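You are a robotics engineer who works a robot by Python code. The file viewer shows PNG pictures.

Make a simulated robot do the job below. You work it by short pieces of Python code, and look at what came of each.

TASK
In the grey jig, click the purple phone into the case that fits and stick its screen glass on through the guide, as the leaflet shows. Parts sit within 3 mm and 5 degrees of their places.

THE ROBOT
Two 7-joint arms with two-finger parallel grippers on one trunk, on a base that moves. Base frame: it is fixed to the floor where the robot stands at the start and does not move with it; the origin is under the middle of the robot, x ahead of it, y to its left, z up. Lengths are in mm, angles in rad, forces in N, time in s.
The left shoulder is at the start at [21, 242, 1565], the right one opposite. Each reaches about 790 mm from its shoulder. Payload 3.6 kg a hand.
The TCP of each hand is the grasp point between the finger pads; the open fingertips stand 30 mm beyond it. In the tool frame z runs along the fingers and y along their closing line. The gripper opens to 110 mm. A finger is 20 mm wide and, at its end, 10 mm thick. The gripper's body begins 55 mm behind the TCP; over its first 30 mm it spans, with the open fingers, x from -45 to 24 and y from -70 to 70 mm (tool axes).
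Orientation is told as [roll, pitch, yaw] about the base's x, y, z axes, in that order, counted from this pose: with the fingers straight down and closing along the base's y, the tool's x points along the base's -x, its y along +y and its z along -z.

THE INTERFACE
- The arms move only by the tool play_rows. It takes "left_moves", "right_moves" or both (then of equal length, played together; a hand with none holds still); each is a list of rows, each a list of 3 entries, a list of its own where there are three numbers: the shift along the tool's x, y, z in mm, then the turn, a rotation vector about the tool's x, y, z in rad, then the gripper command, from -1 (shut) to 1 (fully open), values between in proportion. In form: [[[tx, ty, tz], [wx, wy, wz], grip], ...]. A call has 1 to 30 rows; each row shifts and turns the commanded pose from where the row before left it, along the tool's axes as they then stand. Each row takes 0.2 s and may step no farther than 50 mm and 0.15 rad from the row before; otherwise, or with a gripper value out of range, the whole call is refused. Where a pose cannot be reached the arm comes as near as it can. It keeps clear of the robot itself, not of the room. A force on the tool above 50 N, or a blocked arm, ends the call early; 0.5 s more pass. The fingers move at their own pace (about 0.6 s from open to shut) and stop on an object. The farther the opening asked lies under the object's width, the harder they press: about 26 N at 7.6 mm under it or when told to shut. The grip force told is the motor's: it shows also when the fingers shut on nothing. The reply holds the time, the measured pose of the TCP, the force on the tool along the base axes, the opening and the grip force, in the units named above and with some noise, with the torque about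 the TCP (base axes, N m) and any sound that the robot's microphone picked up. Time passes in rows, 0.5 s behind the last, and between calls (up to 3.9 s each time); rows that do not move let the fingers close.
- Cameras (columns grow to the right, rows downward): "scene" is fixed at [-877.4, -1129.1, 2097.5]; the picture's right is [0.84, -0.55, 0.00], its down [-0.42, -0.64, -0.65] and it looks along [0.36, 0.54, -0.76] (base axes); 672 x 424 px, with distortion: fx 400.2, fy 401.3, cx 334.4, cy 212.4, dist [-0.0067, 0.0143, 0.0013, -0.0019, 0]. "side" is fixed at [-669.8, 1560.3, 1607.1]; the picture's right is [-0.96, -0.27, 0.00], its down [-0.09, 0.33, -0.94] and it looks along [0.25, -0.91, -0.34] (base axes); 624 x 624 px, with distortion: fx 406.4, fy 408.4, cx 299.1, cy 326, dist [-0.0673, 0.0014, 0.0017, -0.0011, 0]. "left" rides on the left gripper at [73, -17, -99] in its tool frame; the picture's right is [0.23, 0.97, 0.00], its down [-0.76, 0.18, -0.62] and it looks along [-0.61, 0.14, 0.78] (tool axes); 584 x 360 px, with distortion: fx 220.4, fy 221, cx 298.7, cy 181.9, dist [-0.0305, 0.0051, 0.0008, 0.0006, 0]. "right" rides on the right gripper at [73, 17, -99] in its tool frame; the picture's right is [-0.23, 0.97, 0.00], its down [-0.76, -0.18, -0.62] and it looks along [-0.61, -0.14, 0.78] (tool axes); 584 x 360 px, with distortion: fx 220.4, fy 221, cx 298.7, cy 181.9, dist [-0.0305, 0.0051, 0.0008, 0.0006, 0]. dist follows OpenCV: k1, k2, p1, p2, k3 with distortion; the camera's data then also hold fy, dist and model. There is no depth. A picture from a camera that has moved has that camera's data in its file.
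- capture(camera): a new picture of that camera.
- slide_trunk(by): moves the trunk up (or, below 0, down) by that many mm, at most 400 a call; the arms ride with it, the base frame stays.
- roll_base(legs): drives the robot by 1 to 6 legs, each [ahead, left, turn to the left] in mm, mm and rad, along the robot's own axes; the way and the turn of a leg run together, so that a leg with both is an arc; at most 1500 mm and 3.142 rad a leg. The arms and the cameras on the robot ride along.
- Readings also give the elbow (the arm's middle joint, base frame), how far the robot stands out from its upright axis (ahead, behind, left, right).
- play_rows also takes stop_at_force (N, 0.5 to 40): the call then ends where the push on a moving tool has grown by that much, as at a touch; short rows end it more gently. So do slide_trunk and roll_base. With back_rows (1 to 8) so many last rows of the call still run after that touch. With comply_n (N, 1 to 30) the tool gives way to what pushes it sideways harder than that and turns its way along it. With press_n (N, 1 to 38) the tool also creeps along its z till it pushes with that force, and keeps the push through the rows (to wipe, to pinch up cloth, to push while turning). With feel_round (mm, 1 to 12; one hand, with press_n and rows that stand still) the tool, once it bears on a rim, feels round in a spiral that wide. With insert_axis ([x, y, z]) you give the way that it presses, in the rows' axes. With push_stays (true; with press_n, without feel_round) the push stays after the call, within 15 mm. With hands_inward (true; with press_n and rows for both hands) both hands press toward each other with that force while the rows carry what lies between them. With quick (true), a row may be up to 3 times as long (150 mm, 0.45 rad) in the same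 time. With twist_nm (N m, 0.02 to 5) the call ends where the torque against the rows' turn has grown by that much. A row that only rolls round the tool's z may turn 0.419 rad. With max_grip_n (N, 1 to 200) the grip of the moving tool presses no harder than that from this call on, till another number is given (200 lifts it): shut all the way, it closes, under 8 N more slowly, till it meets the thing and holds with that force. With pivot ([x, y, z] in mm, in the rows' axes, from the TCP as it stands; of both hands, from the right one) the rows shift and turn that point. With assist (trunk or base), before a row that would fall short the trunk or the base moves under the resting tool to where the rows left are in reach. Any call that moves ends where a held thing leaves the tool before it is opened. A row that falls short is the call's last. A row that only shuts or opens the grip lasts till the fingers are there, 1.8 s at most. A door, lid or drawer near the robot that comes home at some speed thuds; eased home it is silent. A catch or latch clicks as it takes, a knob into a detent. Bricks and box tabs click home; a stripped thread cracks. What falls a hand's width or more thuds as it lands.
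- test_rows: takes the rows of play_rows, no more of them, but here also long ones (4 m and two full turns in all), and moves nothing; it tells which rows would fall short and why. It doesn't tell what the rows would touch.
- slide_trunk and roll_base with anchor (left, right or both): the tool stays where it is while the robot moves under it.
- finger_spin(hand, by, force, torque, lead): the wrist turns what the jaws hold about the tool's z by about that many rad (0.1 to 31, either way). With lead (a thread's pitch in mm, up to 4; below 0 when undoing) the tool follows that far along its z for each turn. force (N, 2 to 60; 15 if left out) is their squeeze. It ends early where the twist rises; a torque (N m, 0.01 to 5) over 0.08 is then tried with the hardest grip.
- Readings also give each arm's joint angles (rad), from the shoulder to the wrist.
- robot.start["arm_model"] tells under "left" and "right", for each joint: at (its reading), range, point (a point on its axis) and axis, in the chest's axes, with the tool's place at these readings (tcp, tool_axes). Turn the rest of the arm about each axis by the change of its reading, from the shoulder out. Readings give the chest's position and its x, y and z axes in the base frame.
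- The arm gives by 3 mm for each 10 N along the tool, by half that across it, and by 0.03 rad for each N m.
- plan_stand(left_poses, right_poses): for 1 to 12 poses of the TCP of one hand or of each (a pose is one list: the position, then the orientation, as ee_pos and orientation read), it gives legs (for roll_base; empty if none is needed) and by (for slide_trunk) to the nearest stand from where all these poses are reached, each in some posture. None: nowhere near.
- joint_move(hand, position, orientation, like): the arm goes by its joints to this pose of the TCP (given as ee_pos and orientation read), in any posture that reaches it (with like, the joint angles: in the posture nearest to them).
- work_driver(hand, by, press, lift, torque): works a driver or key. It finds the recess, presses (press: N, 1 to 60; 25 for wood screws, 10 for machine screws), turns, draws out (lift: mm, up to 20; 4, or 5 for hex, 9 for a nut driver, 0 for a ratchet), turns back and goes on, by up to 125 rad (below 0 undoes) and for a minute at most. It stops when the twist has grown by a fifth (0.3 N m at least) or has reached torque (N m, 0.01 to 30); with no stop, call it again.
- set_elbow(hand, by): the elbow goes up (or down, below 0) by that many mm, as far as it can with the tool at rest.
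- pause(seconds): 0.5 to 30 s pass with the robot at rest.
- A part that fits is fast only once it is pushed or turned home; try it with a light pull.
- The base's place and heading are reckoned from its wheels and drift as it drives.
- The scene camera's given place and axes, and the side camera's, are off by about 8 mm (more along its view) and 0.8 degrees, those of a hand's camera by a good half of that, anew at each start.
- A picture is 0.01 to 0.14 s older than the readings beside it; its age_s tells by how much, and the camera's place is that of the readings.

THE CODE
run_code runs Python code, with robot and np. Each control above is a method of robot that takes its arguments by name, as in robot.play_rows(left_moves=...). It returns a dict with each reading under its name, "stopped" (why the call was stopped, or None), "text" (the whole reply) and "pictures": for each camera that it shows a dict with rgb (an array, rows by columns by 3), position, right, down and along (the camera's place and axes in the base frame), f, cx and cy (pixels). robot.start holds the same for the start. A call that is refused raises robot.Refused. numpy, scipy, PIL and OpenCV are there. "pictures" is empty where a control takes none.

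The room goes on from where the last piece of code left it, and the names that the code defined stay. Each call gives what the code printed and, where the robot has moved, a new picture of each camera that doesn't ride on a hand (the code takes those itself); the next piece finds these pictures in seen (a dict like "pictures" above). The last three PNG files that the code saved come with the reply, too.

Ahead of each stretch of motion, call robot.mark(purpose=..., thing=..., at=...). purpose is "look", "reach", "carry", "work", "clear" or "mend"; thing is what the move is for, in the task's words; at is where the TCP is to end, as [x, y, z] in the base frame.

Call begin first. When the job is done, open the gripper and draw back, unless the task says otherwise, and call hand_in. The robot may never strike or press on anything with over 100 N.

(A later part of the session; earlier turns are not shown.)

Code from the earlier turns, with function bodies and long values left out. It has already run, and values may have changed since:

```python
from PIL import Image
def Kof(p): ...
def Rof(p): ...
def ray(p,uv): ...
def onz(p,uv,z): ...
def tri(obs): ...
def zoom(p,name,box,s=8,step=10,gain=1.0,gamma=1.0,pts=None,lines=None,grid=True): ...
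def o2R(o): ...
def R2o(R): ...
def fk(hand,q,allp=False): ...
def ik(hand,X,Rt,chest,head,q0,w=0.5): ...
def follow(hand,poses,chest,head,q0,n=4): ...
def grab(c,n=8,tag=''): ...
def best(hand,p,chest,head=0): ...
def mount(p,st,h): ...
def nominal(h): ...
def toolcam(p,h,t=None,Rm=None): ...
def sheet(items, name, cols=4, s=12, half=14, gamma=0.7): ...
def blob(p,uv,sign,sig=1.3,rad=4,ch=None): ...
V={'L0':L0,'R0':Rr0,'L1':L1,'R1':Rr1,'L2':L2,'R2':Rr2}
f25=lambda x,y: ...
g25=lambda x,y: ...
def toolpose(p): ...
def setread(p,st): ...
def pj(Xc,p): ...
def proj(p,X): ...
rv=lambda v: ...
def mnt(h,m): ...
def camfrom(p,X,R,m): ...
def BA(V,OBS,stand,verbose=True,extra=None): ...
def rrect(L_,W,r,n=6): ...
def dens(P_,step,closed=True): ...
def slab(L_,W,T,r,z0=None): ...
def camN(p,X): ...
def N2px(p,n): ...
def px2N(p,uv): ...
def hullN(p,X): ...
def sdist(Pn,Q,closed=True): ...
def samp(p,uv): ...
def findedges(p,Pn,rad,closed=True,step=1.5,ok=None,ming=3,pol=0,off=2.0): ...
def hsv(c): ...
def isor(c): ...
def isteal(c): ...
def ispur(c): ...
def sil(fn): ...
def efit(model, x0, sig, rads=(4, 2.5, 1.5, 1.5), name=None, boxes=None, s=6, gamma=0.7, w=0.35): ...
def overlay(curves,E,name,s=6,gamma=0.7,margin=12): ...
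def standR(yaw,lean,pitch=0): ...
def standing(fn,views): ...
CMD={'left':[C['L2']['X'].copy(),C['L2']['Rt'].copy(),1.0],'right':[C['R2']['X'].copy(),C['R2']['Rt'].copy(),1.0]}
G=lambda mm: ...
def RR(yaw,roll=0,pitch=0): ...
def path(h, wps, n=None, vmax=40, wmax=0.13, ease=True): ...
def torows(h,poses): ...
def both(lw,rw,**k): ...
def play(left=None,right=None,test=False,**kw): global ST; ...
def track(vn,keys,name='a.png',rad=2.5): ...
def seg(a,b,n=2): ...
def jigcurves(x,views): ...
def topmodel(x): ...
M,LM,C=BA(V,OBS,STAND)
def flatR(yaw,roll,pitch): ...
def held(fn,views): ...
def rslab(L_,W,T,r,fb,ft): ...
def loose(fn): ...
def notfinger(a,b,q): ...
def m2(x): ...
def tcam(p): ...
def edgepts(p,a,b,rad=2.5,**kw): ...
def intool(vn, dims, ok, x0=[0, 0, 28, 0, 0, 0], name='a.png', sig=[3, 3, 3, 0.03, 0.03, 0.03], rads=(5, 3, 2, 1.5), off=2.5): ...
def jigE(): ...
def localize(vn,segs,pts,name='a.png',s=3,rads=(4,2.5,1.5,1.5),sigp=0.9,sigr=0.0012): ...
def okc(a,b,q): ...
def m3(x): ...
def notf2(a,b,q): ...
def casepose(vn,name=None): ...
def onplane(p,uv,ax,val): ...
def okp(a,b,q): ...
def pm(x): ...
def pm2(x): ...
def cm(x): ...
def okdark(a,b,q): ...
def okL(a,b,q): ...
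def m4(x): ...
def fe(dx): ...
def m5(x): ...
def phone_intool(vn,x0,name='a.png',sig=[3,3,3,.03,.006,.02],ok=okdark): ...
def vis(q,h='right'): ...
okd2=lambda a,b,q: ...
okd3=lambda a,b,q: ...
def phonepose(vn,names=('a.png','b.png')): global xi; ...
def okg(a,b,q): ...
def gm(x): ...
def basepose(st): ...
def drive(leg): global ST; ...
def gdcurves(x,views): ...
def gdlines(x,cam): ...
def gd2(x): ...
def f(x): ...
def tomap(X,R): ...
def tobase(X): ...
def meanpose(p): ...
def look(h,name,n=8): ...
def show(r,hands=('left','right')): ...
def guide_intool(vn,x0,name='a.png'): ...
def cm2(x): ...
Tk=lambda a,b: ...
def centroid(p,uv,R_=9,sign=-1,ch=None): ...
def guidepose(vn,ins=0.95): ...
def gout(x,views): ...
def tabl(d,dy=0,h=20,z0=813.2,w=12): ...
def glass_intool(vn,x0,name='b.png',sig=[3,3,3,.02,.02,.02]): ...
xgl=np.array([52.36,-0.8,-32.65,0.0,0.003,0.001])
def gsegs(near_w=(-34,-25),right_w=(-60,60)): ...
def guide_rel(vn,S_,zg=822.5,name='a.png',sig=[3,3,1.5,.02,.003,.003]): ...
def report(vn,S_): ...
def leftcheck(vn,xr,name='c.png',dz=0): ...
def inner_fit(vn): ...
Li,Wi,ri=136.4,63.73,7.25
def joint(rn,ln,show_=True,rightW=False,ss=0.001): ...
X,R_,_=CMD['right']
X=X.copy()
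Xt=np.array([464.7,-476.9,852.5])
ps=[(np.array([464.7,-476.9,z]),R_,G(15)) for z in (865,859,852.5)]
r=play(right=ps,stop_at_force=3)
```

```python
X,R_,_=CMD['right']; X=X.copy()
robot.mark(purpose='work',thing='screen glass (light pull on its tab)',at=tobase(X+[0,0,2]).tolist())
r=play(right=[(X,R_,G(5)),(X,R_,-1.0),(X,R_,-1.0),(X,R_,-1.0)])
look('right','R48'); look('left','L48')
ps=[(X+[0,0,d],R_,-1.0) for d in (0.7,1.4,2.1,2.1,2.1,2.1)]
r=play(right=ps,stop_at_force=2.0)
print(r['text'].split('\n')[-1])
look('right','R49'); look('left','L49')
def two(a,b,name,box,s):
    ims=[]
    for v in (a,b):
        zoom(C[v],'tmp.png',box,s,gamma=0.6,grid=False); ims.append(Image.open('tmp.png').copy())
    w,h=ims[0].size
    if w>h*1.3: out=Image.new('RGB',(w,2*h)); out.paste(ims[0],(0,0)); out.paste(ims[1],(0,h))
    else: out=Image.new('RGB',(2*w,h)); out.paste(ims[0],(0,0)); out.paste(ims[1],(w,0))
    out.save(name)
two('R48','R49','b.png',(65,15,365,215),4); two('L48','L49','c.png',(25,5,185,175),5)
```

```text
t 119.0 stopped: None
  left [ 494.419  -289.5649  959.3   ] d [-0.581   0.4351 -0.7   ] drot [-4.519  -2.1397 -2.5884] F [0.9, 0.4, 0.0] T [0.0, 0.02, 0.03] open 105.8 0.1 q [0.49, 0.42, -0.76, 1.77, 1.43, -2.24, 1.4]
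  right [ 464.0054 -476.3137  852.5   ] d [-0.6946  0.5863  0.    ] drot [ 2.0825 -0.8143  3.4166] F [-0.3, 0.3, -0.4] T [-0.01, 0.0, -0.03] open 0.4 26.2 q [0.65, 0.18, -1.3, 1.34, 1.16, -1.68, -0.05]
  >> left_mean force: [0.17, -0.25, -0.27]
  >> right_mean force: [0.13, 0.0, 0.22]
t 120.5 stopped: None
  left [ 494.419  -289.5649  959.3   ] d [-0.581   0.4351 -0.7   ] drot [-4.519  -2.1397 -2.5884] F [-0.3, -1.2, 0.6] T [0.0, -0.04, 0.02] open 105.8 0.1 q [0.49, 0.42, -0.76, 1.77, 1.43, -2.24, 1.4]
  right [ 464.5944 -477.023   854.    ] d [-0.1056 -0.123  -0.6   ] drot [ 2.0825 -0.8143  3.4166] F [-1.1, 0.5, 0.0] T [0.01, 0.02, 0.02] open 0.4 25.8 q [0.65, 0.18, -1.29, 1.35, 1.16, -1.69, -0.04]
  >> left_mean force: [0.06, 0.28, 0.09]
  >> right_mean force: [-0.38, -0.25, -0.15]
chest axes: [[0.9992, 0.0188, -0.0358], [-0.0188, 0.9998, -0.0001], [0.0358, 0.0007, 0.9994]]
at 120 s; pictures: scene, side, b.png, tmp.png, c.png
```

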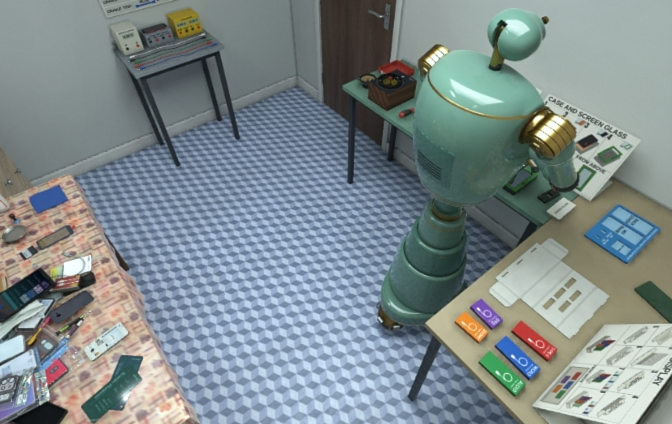

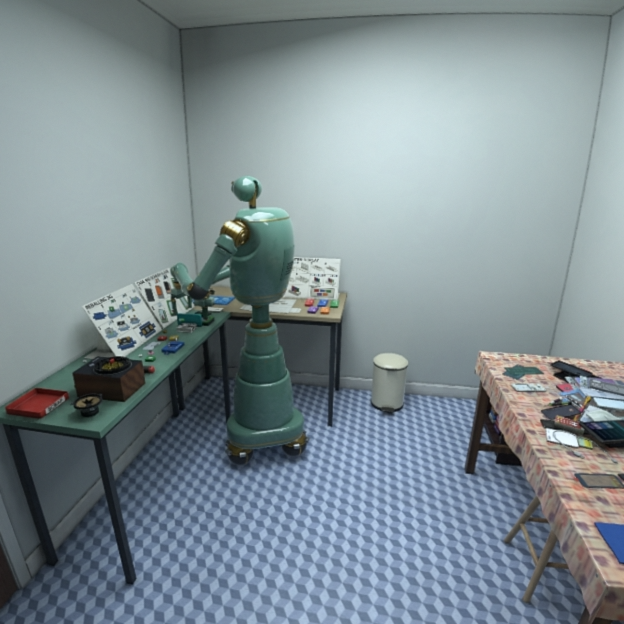

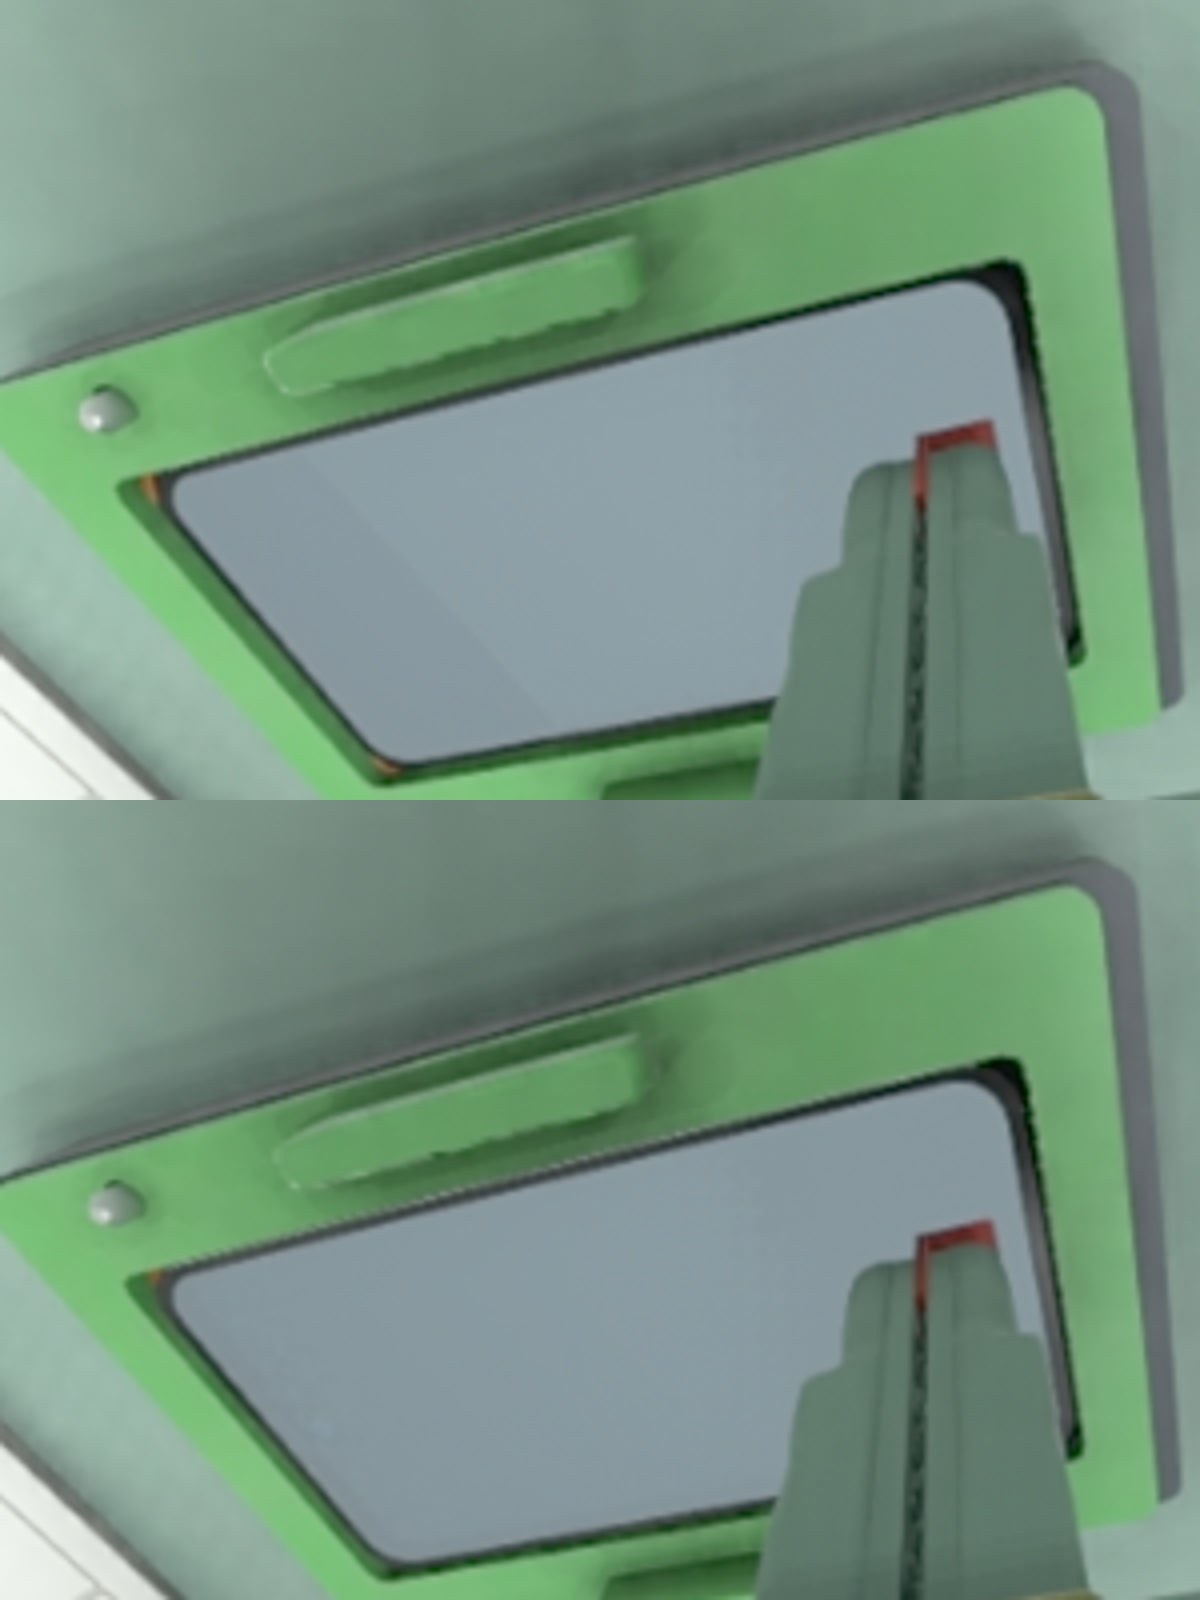

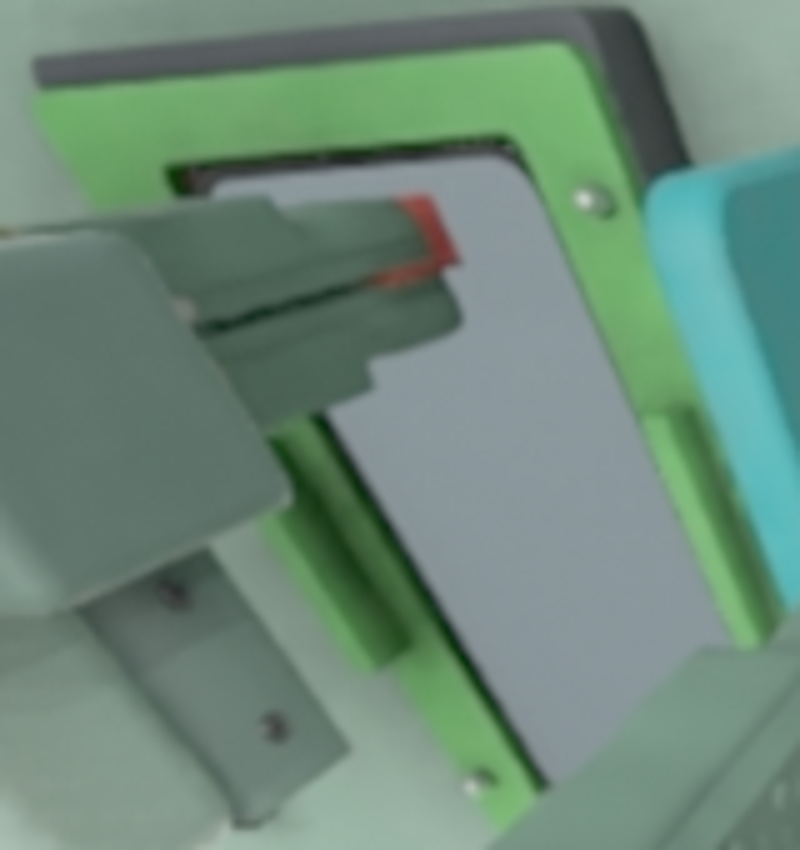

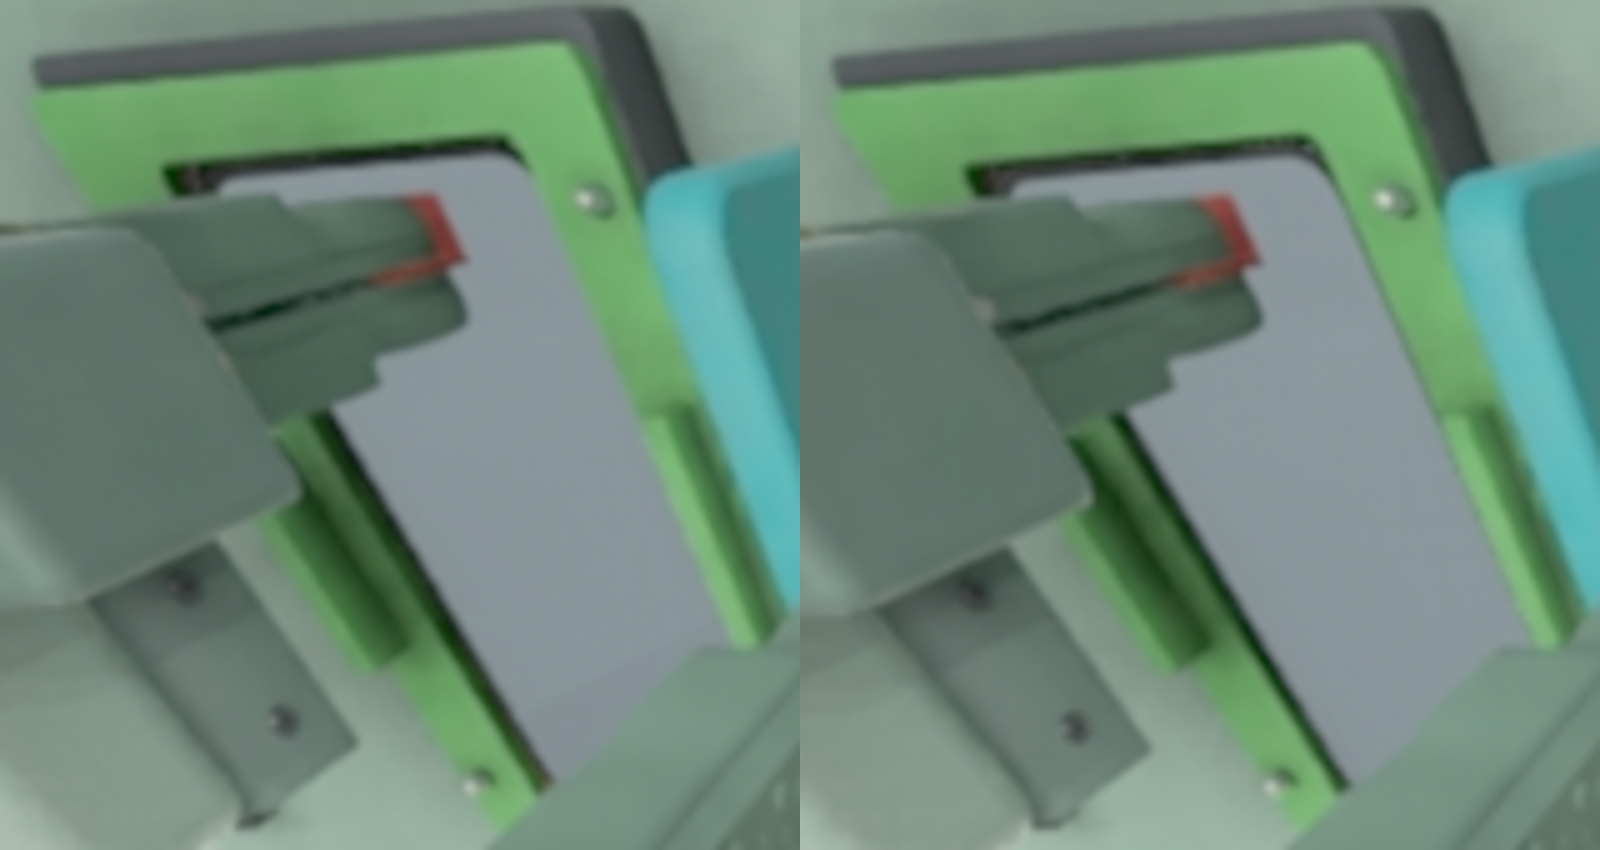

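```python
X,R_,_=CMD['right']; X=X.copy()
robot.mark(purpose='mend',thing='screen glass',at=tobase(X+[0,0,9]).tolist())
ps=[(X+[0,0,d],R_,-1.0) for d in (2,5,9)]
r=play(right=ps,stop_at_force=3.0)
look('right','R50'); look('left','L50')
def glass_inner(vn,x0):
    cam=camfrom(V[vn],np.zeros(3),RR(np.pi/2),M['right'])
    okq=lambda a,b,q: ~((q[:,0]>250)&(q[:,0]<345)&(q[:,1]>140))
    def m(x):
        oi=rrect(Li,Wi,ri,10)+[0.06,-0.09]; X=np.c_[oi,np.zeros(len(oi))]@flatR(*x[3:6]).T+x[:3]
        return [(cam,hullN(cam,X),True,dict(pol=-1,ming=4,ok=okq))]
    x,sd=efit(m,x0,[3,3,3,.02,.02,.02],(2,1.2,1.0),None); k=[1,1,1,1000,1000,1000]; print(vn,(x*k).round(2),(sd*k).round(2)); return x
xgl_old=xgl.copy()
for v in ('R38','R40','R41','R42','R47','R48','R49'): glass_inner(v,xgl_old)
xgl=glass_inner('R50',xgl_old)
xj50=joint('R50','L50',True)
```

```text
t 121.5 stopped: None
  left [ 494.4174 -289.6649  959.2   ] d [-0.5826  0.3351 -0.8   ] drot [-4.519  -2.1397 -2.5884] F [0.2, -0.3, 0.1] T [-0.01, 0.05, -0.02] open 105.8 0.0 q [0.49, 0.42, -0.76, 1.77, 1.43, -2.24, 1.4]
  right [ 465.3099 -476.034   863.3   ] d [ 0.6099  0.866  -0.3   ] drot [ 2.0825 -0.8143  3.4166] F [0.1, -0.3, 0.1] T [-0.01, 0.04, 0.01] open 0.4 26.0 q [0.66, 0.19, -1.29, 1.38, 1.18, -1.72, -0.02]
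n [322] med |res| 0.10
R38 [ 52.37  -0.75 -32.81  -0.28   4.38  -0.98] [0.07 0.09 0.3  1.39 2.68 4.42]
n [322] med |res| 0.10
R40 [ 52.36  -0.77 -32.68   0.15   6.42   0.38] [0.07 0.09 0.29 1.36 2.62 4.28]
n [323] med |res| 0.10
R41 [ 52.38  -0.89 -32.5   -1.74   7.65  -2.6 ] [0.07 0.09 0.29 1.39 2.68 4.38]
n [323] med |res| 0.10
R42 [ 52.38  -0.91 -32.49  -1.72   6.92  -2.72] [0.07 0.09 0.29 1.39 2.66 4.4 ]
n [307] med |res| 0.10
R47 [ 52.82  -0.38 -32.06  -1.57   7.05  -4.88] [0.08 0.1  0.32 1.47 2.69 4.79]
n [320] med |res| 0.09
R48 [ 52.36  -0.11 -32.43   0.06   3.64  -0.07] [0.07 0.09 0.29 1.41 2.58 4.38]
n [320] med |res| 0.10
R49 [ 52.36  -0.07 -32.53  -0.08   2.62  -0.26] [0.07 0.09 0.29 1.41 2.58 4.4 ]
n [320] med |res| 0.10
R50 [ 52.38  -0.04 -32.64  -0.56   1.59  -1.11] [0.07 0.09 0.29 1.4  2.61 4.39]
n [90, 88, 26, 11, 59, 35, 59, 69, 21, 13, 18, 46, 38, 65, 56] med |res| 0.10
x [ 0.2842  0.      0.0814 -0.0069  0.0004 -0.0008  1.1769 -0.1587  0.2471 -0.0001 -0.0005 -0.0005  0.0091 -0.0036  0.1368 -0.1605 -0.45  ]
90 -0.00; 88 0.00; 26 -0.00; 11 -0.00; 59 0.00; 35 0.00; 59 -0.00; 69 -0.00; 21 0.10; 13 0.11; 18 0.00; 46 -0.11; 38 0.11; 65 0.00; 56 -0.21; 
centre [1.34 0.58 6.61] window 143.54 69.15 tool [ 465.7  -475.75  863.14] [   0.8    4.5 1662.2]
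gaps near 2.09 far -0.58 | left n 0.15 f -0.07 | right n 1.09 f 1.31 | z [6.49 6.53 6.69 6.73]
at 122 s; pictures: scene, side, a.png
```

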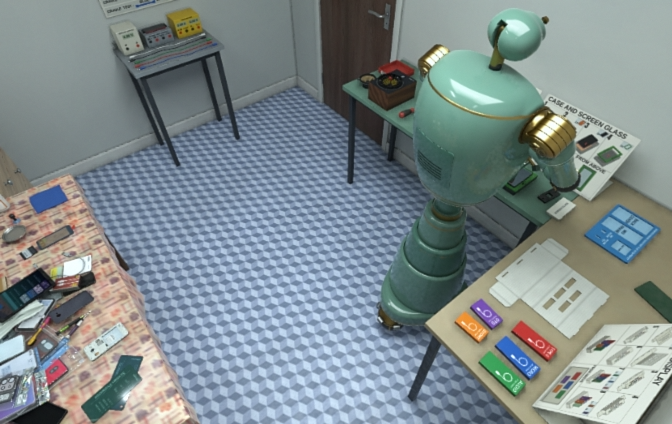

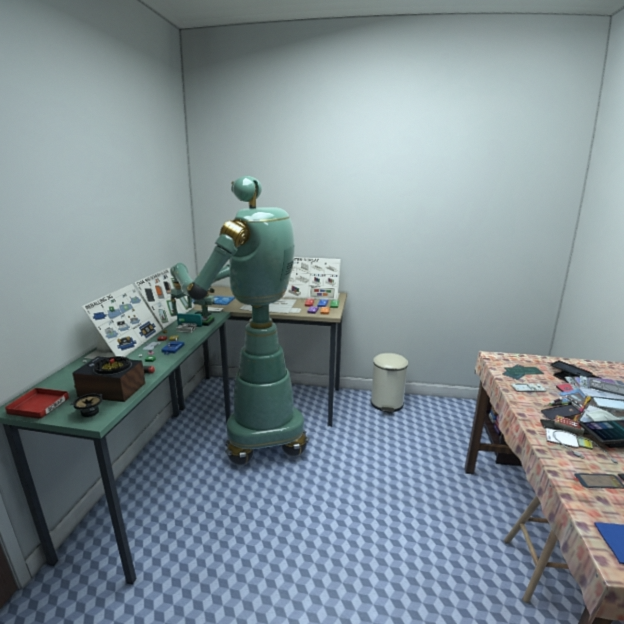

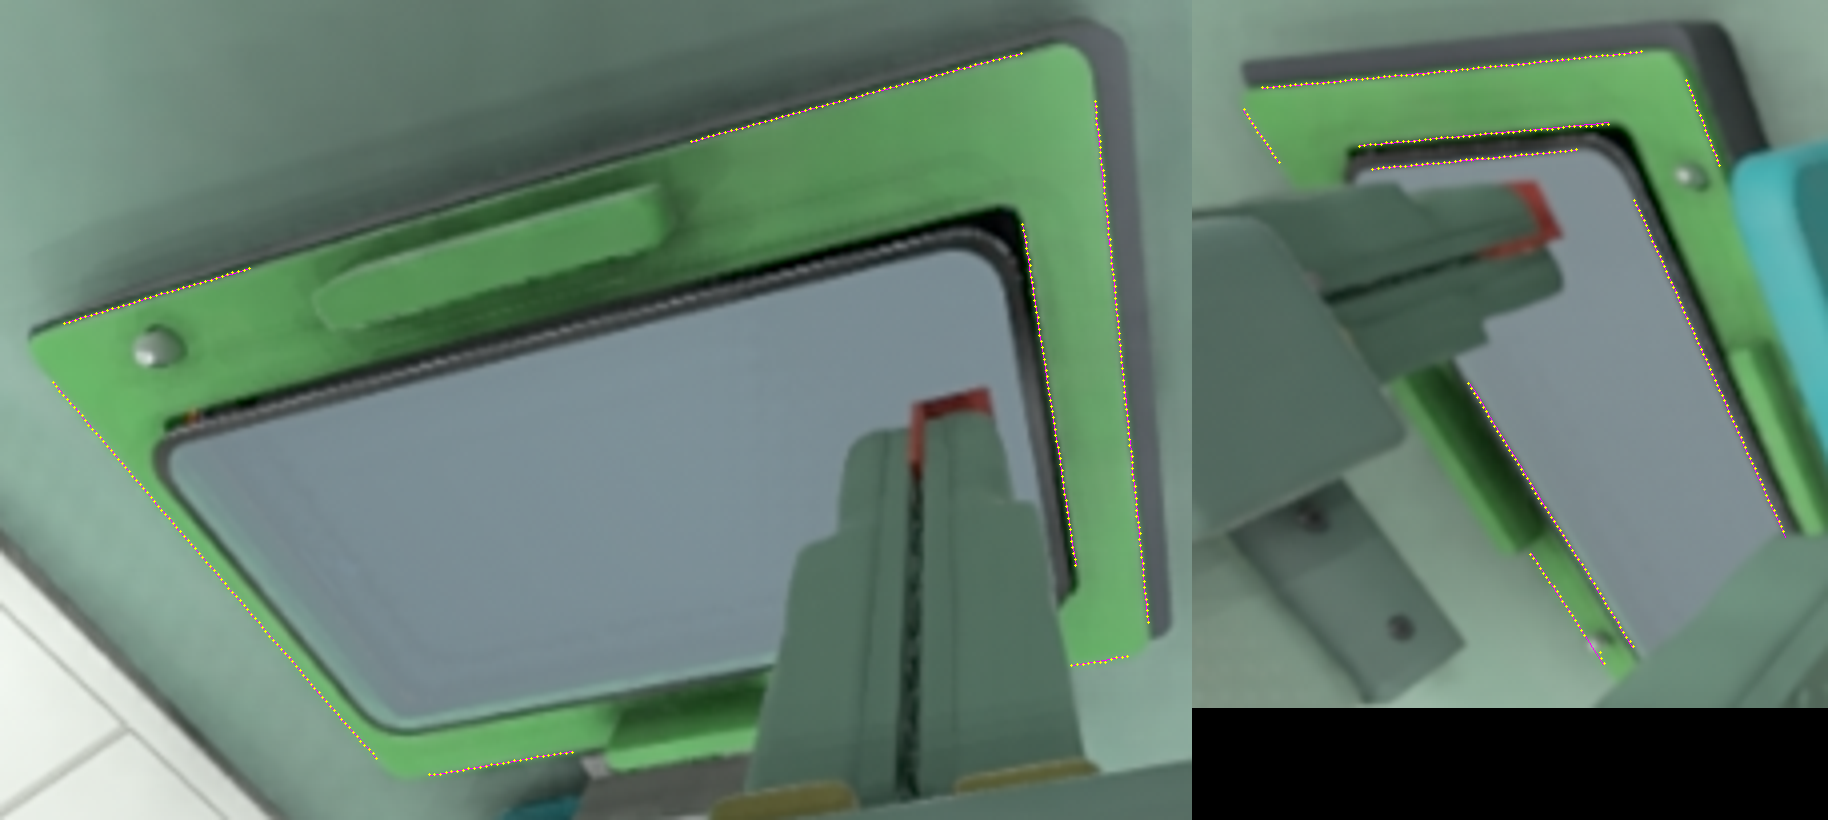

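```python
keep=xgl.copy()
for a,b in (('R48','L48'),('R49','L49')):
    xgl=glass_inner(a,keep); _=joint(a,b,False)
xgl=keep
print(CMD['right'][0])
```

```text
n [320] med |res| 0.09
R48 [ 52.36  -0.1  -32.45  -0.01   3.68  -0.34] [0.07 0.09 0.29 1.41 2.58 4.38]
n [94, 93, 27, 11, 64, 37, 62, 69, 21, 13, 18, 46, 37, 56, 54] med |res| 0.10
x [ 0.5025  0.6227 -0.1444 -0.008  -0.0006 -0.0004  1.2025 -0.0834  0.3458  0.0011 -0.0001 -0.0002  0.0093 -0.0243  0.1098 -0.1377 -0.45  ]
94 -0.00; 93 0.00; 27 -0.00; 11 0.10; 64 0.00; 37 0.00; 62 0.05; 69 -0.00; 21 0.21; 13 0.21; 18 -0.10; 46 -0.11; 37 0.21; 56 0.10; 54 -0.21; 
centre [ 0.52  0.43 -4.1 ] window 143.56 69.15 tool [ 464.91 -475.89  852.27] [   1.     5.3 1662.3]
gaps near 1.27 far 0.24 | left n 0.33 f 0.03 | right n 0.89 f 1.20 | z [-4.11 -4.2  -4.   -4.09]
n [320] med |res| 0.10
R49 [ 52.36  -0.07 -32.54  -0.12   2.57  -0.4 ] [0.07 0.1  0.3  1.41 2.59 4.41]
n [93, 92, 27, 11, 63, 37, 61, 69, 20, 13, 18, 46, 37, 64, 54] med |res| 0.10
x [ 0.6089  1.2485  0.1758 -0.0038 -0.0012 -0.0018  1.0423  0.5261  0.6738 -0.001   0.0006  0.0009  0.0054 -0.0715  0.2309 -0.1509 -0.45  ]
93 -0.00; 92 0.00; 27 0.10; 11 -0.10; 63 0.00; 37 0.00; 61 -0.00; 69 -0.00; 20 0.10; 13 0.00; 18 0.05; 46 -0.11; 37 0.11; 64 0.10; 54 0.00; 
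centre [ 0.28  0.15 -1.98] window 143.55 69.15 tool [ 464.89 -476.07  853.9 ] [  -0.7    2.  1662.2]
gaps near 1.30 far 0.74 | left n 0.73 f 0.46 | right n 0.75 f 1.03 | z [-2.03 -1.89 -2.07 -1.93]
[ 464.7 -476.9  863.6]
at 122 s; pictures: none, as the robot has not moved
```

```python
X,R_,_=CMD['right']; X=X.copy()
robot.mark(purpose='mend',thing='screen glass',at=tobase([464.8,-476.3,851.8]).tolist())
Rn=RR(1.659,0.002,0)
ps=[(np.array([464.1,-477.35,z]),Rn,-1.0) for z in (861,858.2)]
r=play(right=ps,stop_at_force=2.0)
look('right','R51'); look('left','L51')
xj51=joint('R51','L51',True)
```

```text
t 122.4 stopped: None
  left [ 494.4174 -289.6649  959.3   ] d [-0.5826  0.3351 -0.7   ] drot [-4.519  -2.1397 -2.5884] F [-0.8, 0.6, -0.3] T [0.01, 0.05, 0.01] open 105.8 0.0 q [0.49, 0.42, -0.76, 1.77, 1.43, -2.24, 1.4]
  right [ 463.4117 -475.9044  857.2   ] d [-0.6883  1.4456 -1.    ] drot [ 2.0821 -0.8153  4.4166] F [0.1, 0.1, 0.0] T [0.0, 0.02, 0.01] open 0.4 26.1 q [0.65, 0.19, -1.29, 1.37, 1.17, -1.7, -0.03]
n [91, 90, 27, 10, 61, 36, 60, 69, 20, 13, 18, 46, 37, 65, 55] med |res| 0.10
x [ 0.3218  0.0213  0.4711 -0.0062  0.0003 -0.      1.2525  0.0718  0.4322 -0.0002 -0.     -0.0003  0.0092 -0.1454  0.1636 -0.067  -0.45  ]
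91 -0.00; 90 0.00; 27 -0.00; 10 0.10; 61 0.00; 36 0.00; 60 0.10; 69 -0.00; 20 0.05; 13 0.21; 18 0.00; 46 -0.11; 37 0.11; 65 0.00; 55 -0.10; 
centre [-0.38  0.1   1.3 ] window 143.63 69.15 tool [ 464.06 -476.41  857.88] [   1.5    4.3 1662.8]
gaps near 0.42 far 1.17 | left n 0.65 f 0.37 | right n 0.58 f 0.86 | z [1.24 1.19 1.42 1.37]
at 122 s; pictures: scene, side, a.png
```

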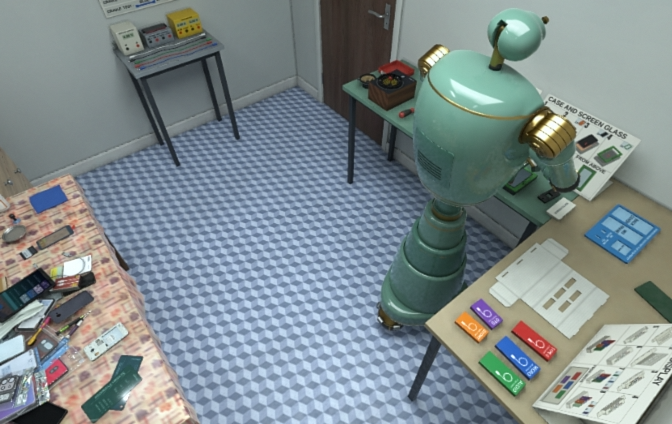

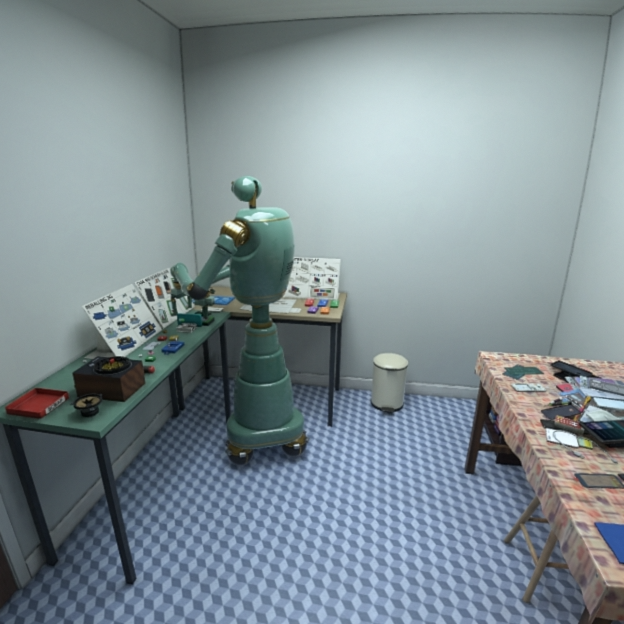

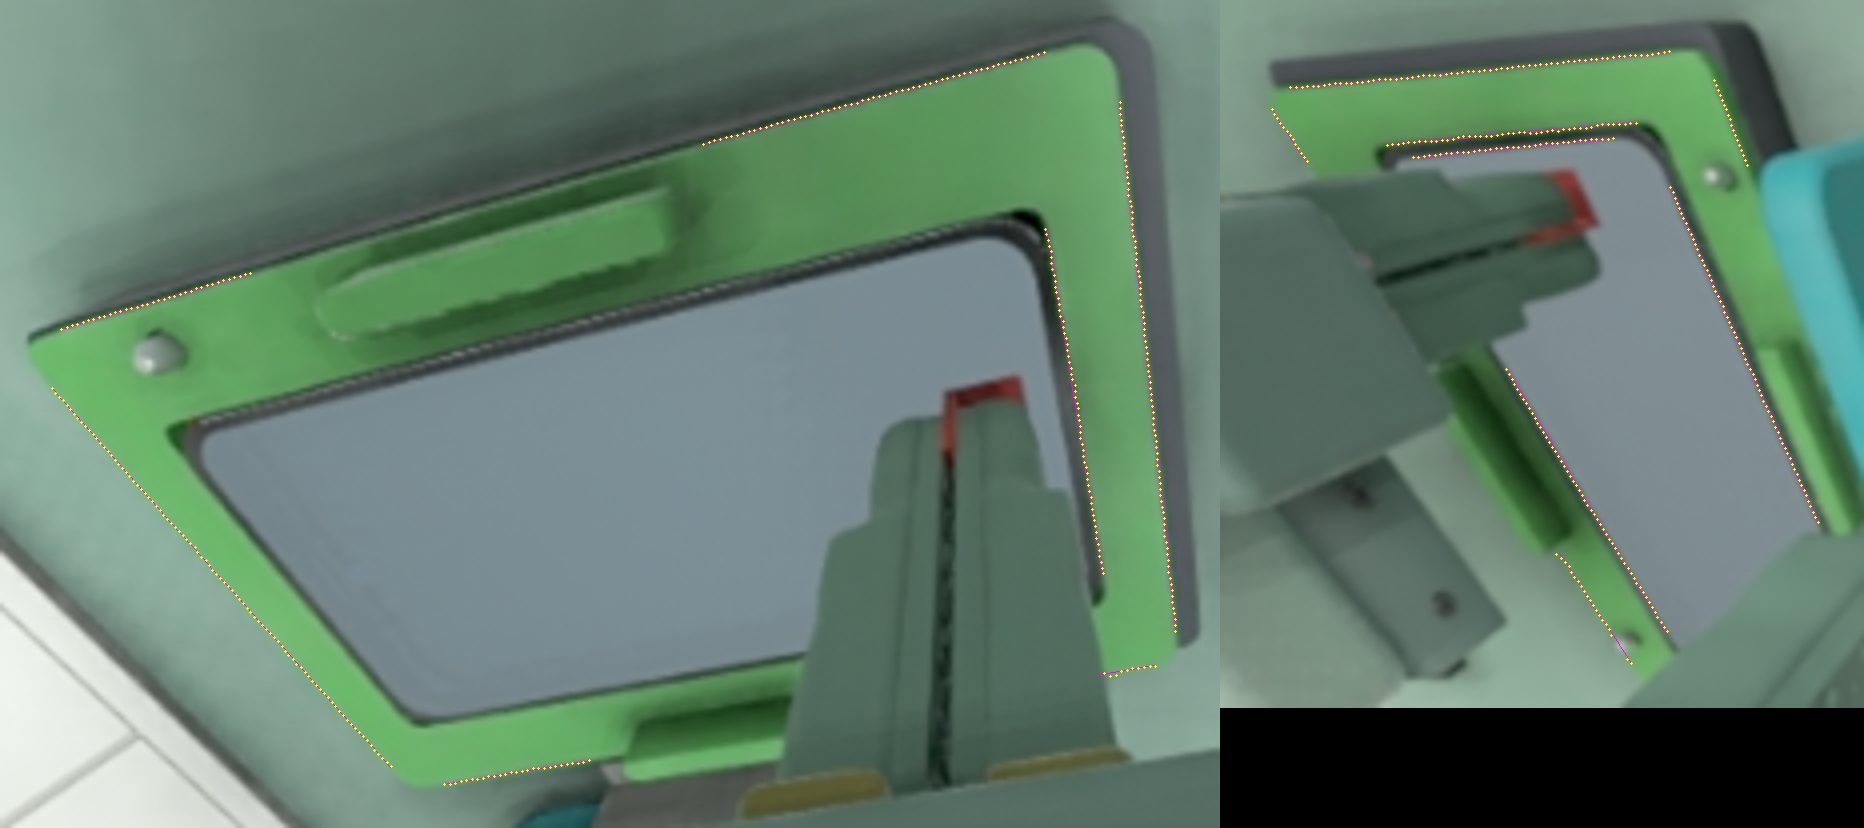

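```python
X,R_,_=CMD['right']; X=X.copy()
ps=[(X+[0,0,-d],R_,-1.0) for d in (1.2,2.6,4,5,5.8,6.6,7.4,8.2,9)]
r=play(right=ps,stop_at_force=3.0)
print(r['text'].split('\n')[-1])
look('right','R52'); look('left','L52')
xj52=joint('R52','L52',False)
zoom(C['R52'],'b.png',(65,15,365,215),5,gamma=0.6,grid=False); zoom(C['L52'],'c.png',(25,5,185,175),5,gamma=0.6,grid=False)
```

```text
t 124.7 stopped: stopped in row 9 (right hand): the force on the tool changed by as much as was asked; the commanded pose now lies on the row's line, as far along as the tool got
  left [ 494.2174 -289.6618  959.3   ] d [-0.7826  0.3382 -0.7   ] drot [-4.519  -2.1397 -2.5884] F [0.8, 0.2, 1.2] T [0.0, -0.01, 0.0] open 105.8 0.0 q [0.49, 0.42, -0.76, 1.77, 1.43, -2.24, 1.4]
  right [ 463.0931 -477.0996  852.9   ] d [-1.0069  0.2504  3.7   ] drot [ 2.0821 -0.8153  4.4166] F [0.1, -0.1, 2.0] T [0.01, -0.02, -0.04] open 0.4 26.0 q [0.65, 0.19, -1.3, 1.35, 1.16, -1.68, -0.05]
stopped in row 9 (right hand): the force on the tool changed by as much as was asked; the commanded pose now lies on the row's line, as far along as the tool got
n [92, 92, 27, 11, 63, 37, 61, 69, 19, 13, 18, 46, 36, 58, 54] med |res| 0.11
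x [ 1.0008  0.7746 -0.1445 -0.0019 -0.     -0.0033  1.7376  1.766   1.1514 -0.0033 -0.0009 -0.0017  0.0034 -0.0892  0.611  -0.1359 -0.45  ]
92 -0.00; 92 0.00; 27 -0.00; 11 -0.00; 63 0.00; 37 0.00; 61 0.20; 69 -0.00; 19 0.00; 13 -0.11; 18 0.10; 46 -0.21; 36 0.32; 58 -0.10; 54 0.10; 
centre [-0.66 -1.05 -3.62] window 143.56 69.15 tool [ 464.21 -477.25  852.17] [   0.5   -1.3 1660.3]
gaps near 0.51 far 1.83 | left n 1.85 f 1.87 | right n -0.23 f -0.25 | z [-3.56 -3.49 -3.76 -3.69]
at 125 s; pictures: scene, side, b.png, c.png
```

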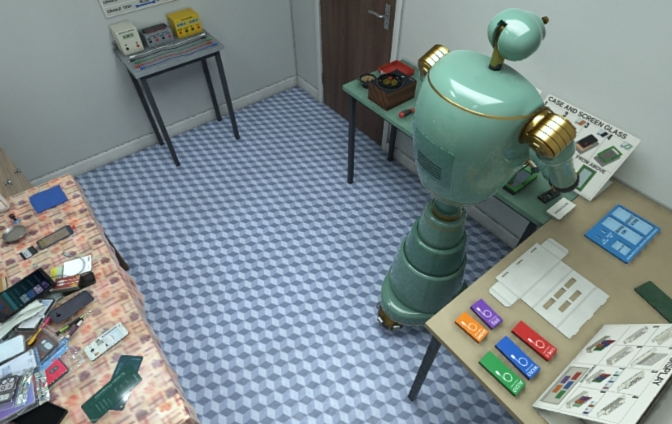

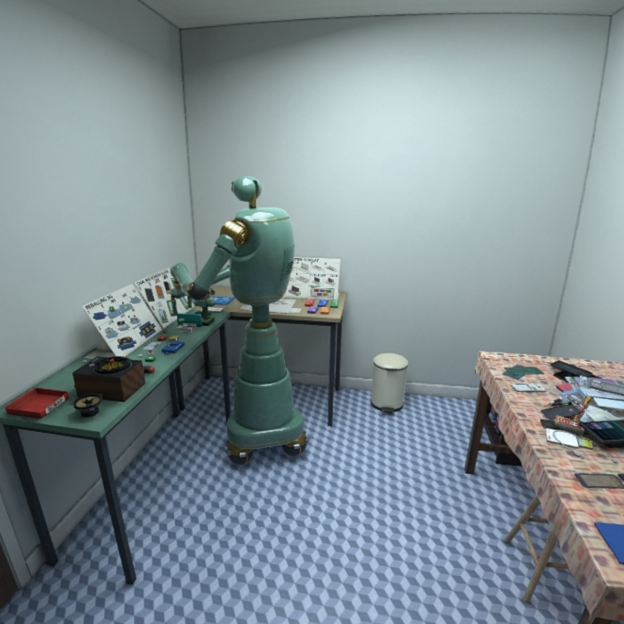

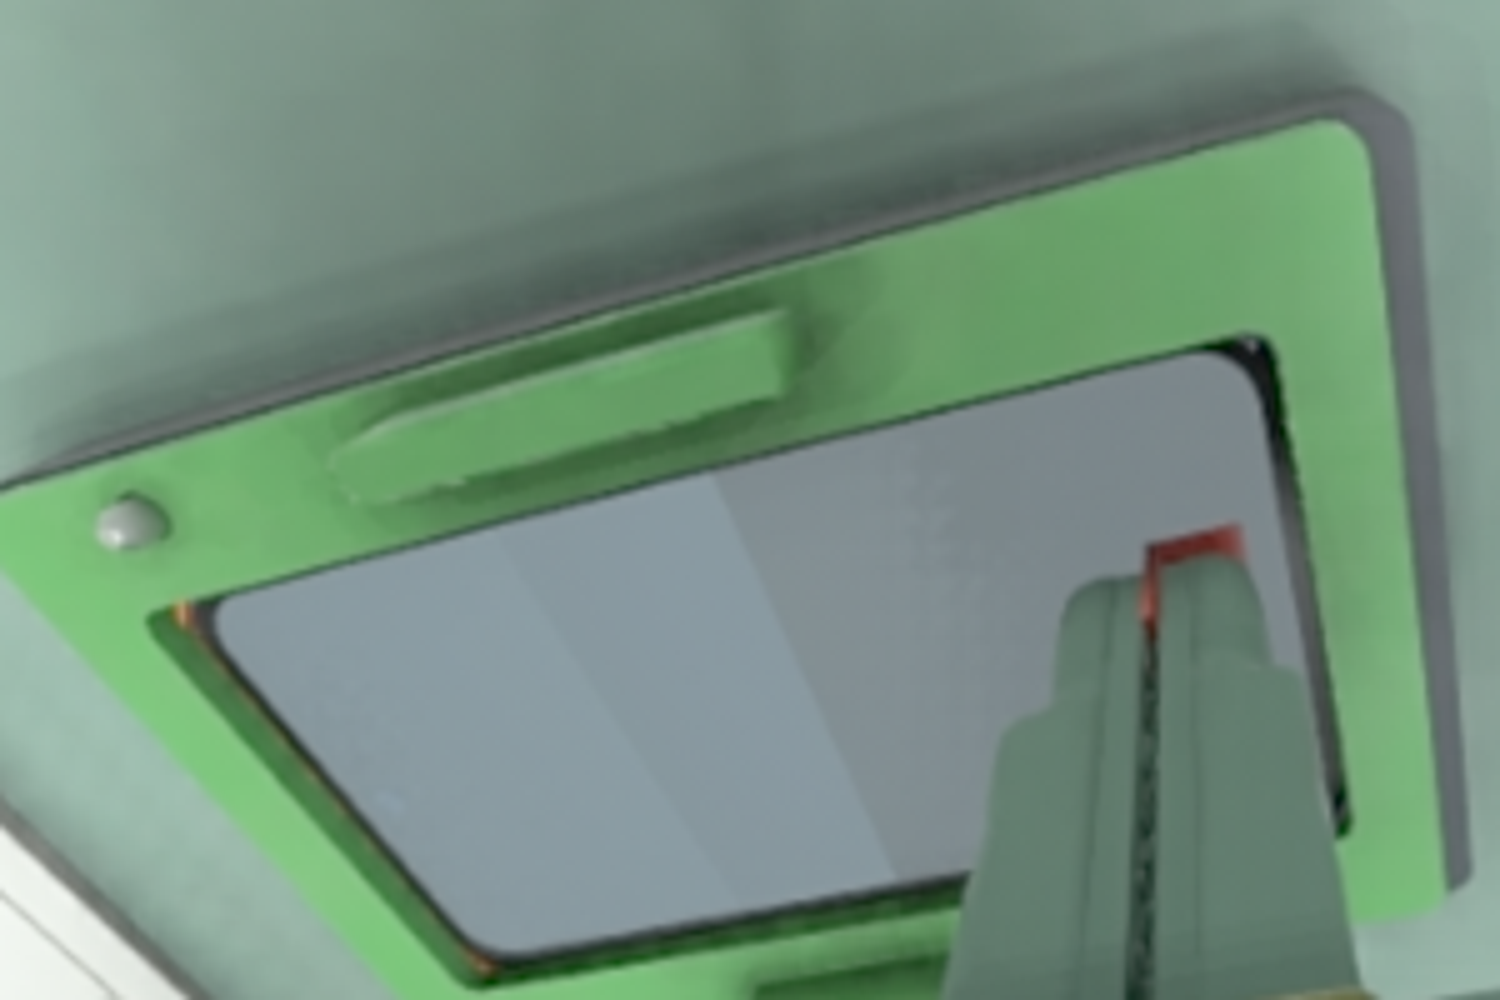

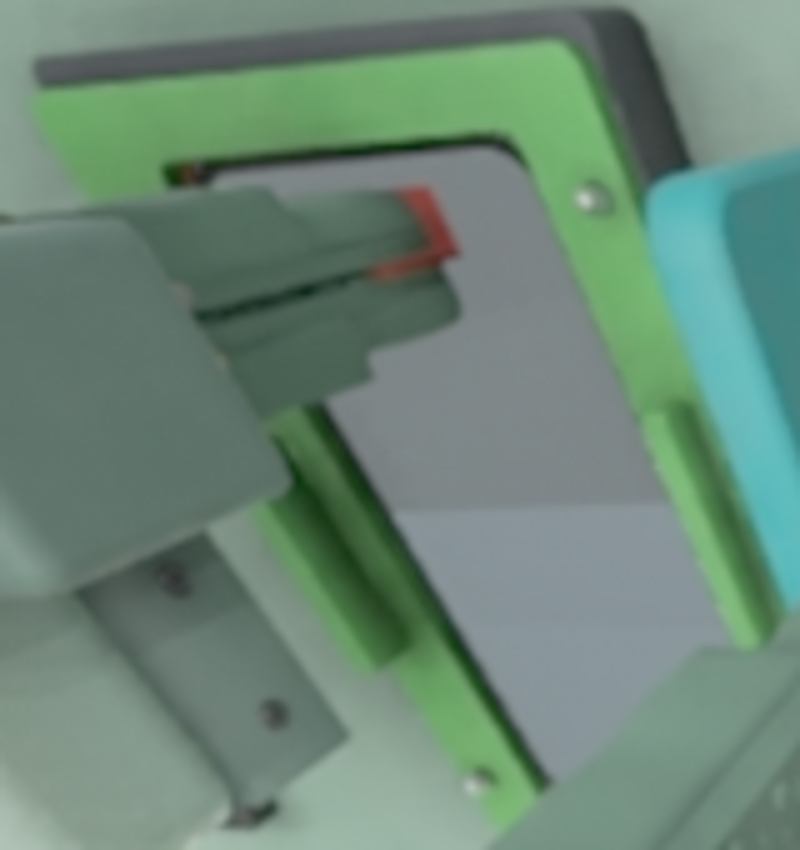

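```python
CMD['right'][0][2]=850.5
X,R_,_=CMD['right']; X=X.copy()
robot.mark(purpose='work',thing='screen glass',at=tobase([464.2,-477.2,852]).tolist())
r=play(right=[(X,R_,-1.0)]*7,press_n=12)
print([l for l in r['text'].split('\n') if not l.startswith(('left_','right_'))])
look('right','R53'); look('left','L53')
glass_inner('R52',xgl); glass_inner('R53',xgl)
zoom(C['R53'],'b.png',(65,15,365,215),5,gamma=0.6,grid=False); zoom(C['L53'],'c.png',(25,5,185,175),5,gamma=0.6,grid=False)
```

```text
t 126.2 stopped: None
  left [ 493.7988 -290.8554  960.    ] d [-1.2012 -0.8554  0.    ] drot [-4.519  -2.1397 -2.5884] F [0.2, -0.3, 0.6] T [0.0, 0.04, -0.01] open 105.8 0.0 q [0.49, 0.42, -0.76, 1.77, 1.43, -2.24, 1.4]
  right [ 463.0962 -476.8996  852.7   ] d [-1.0038  0.4504  2.2   ] drot [ 0.2709 -2.9877  4.4176] F [-1.4, -5.7, 13.1] T [-0.06, -0.02, -0.01] open 0.4 25.9 q [0.65, 0.18, -1.3, 1.34, 1.15, -1.68, -0.05]
  >> left_mean force: [0.06, 0.07, 0.16]
  >> right_mean force: [-1.76, -5.35, 11.02]
['time: 126.2', "right joints allow a turn about the tool's z of: [3.316, -2.967]", 'trunk travel left (down, up): [-478.0, 285.0]', 'robot x, y, heading: [109.2, -450.0, 0.016]', 'stands out: [444.0, 288.0, 425.0, 343.0]', 'chest position: [122.7, -452.1, 1365.0]', 'chest axes: [[0.9992, 0.0188, -0.0347], [-0.0188, 0.9998, 0.0006], [0.0347, 0.0001, 0.9994]]']
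n [320] med |res| 0.10
R52 [ 52.35   0.06 -32.6   -0.99   0.65  -3.95] [0.07 0.1  0.3  1.44 2.66 4.51]
n [320] med |res| 0.10
R53 [ 52.36   0.   -32.54  -1.73   0.68  -5.16] [0.07 0.1  0.3  1.44 2.66 4.53]
at 126 s; pictures: scene, side, b.png, c.png
```

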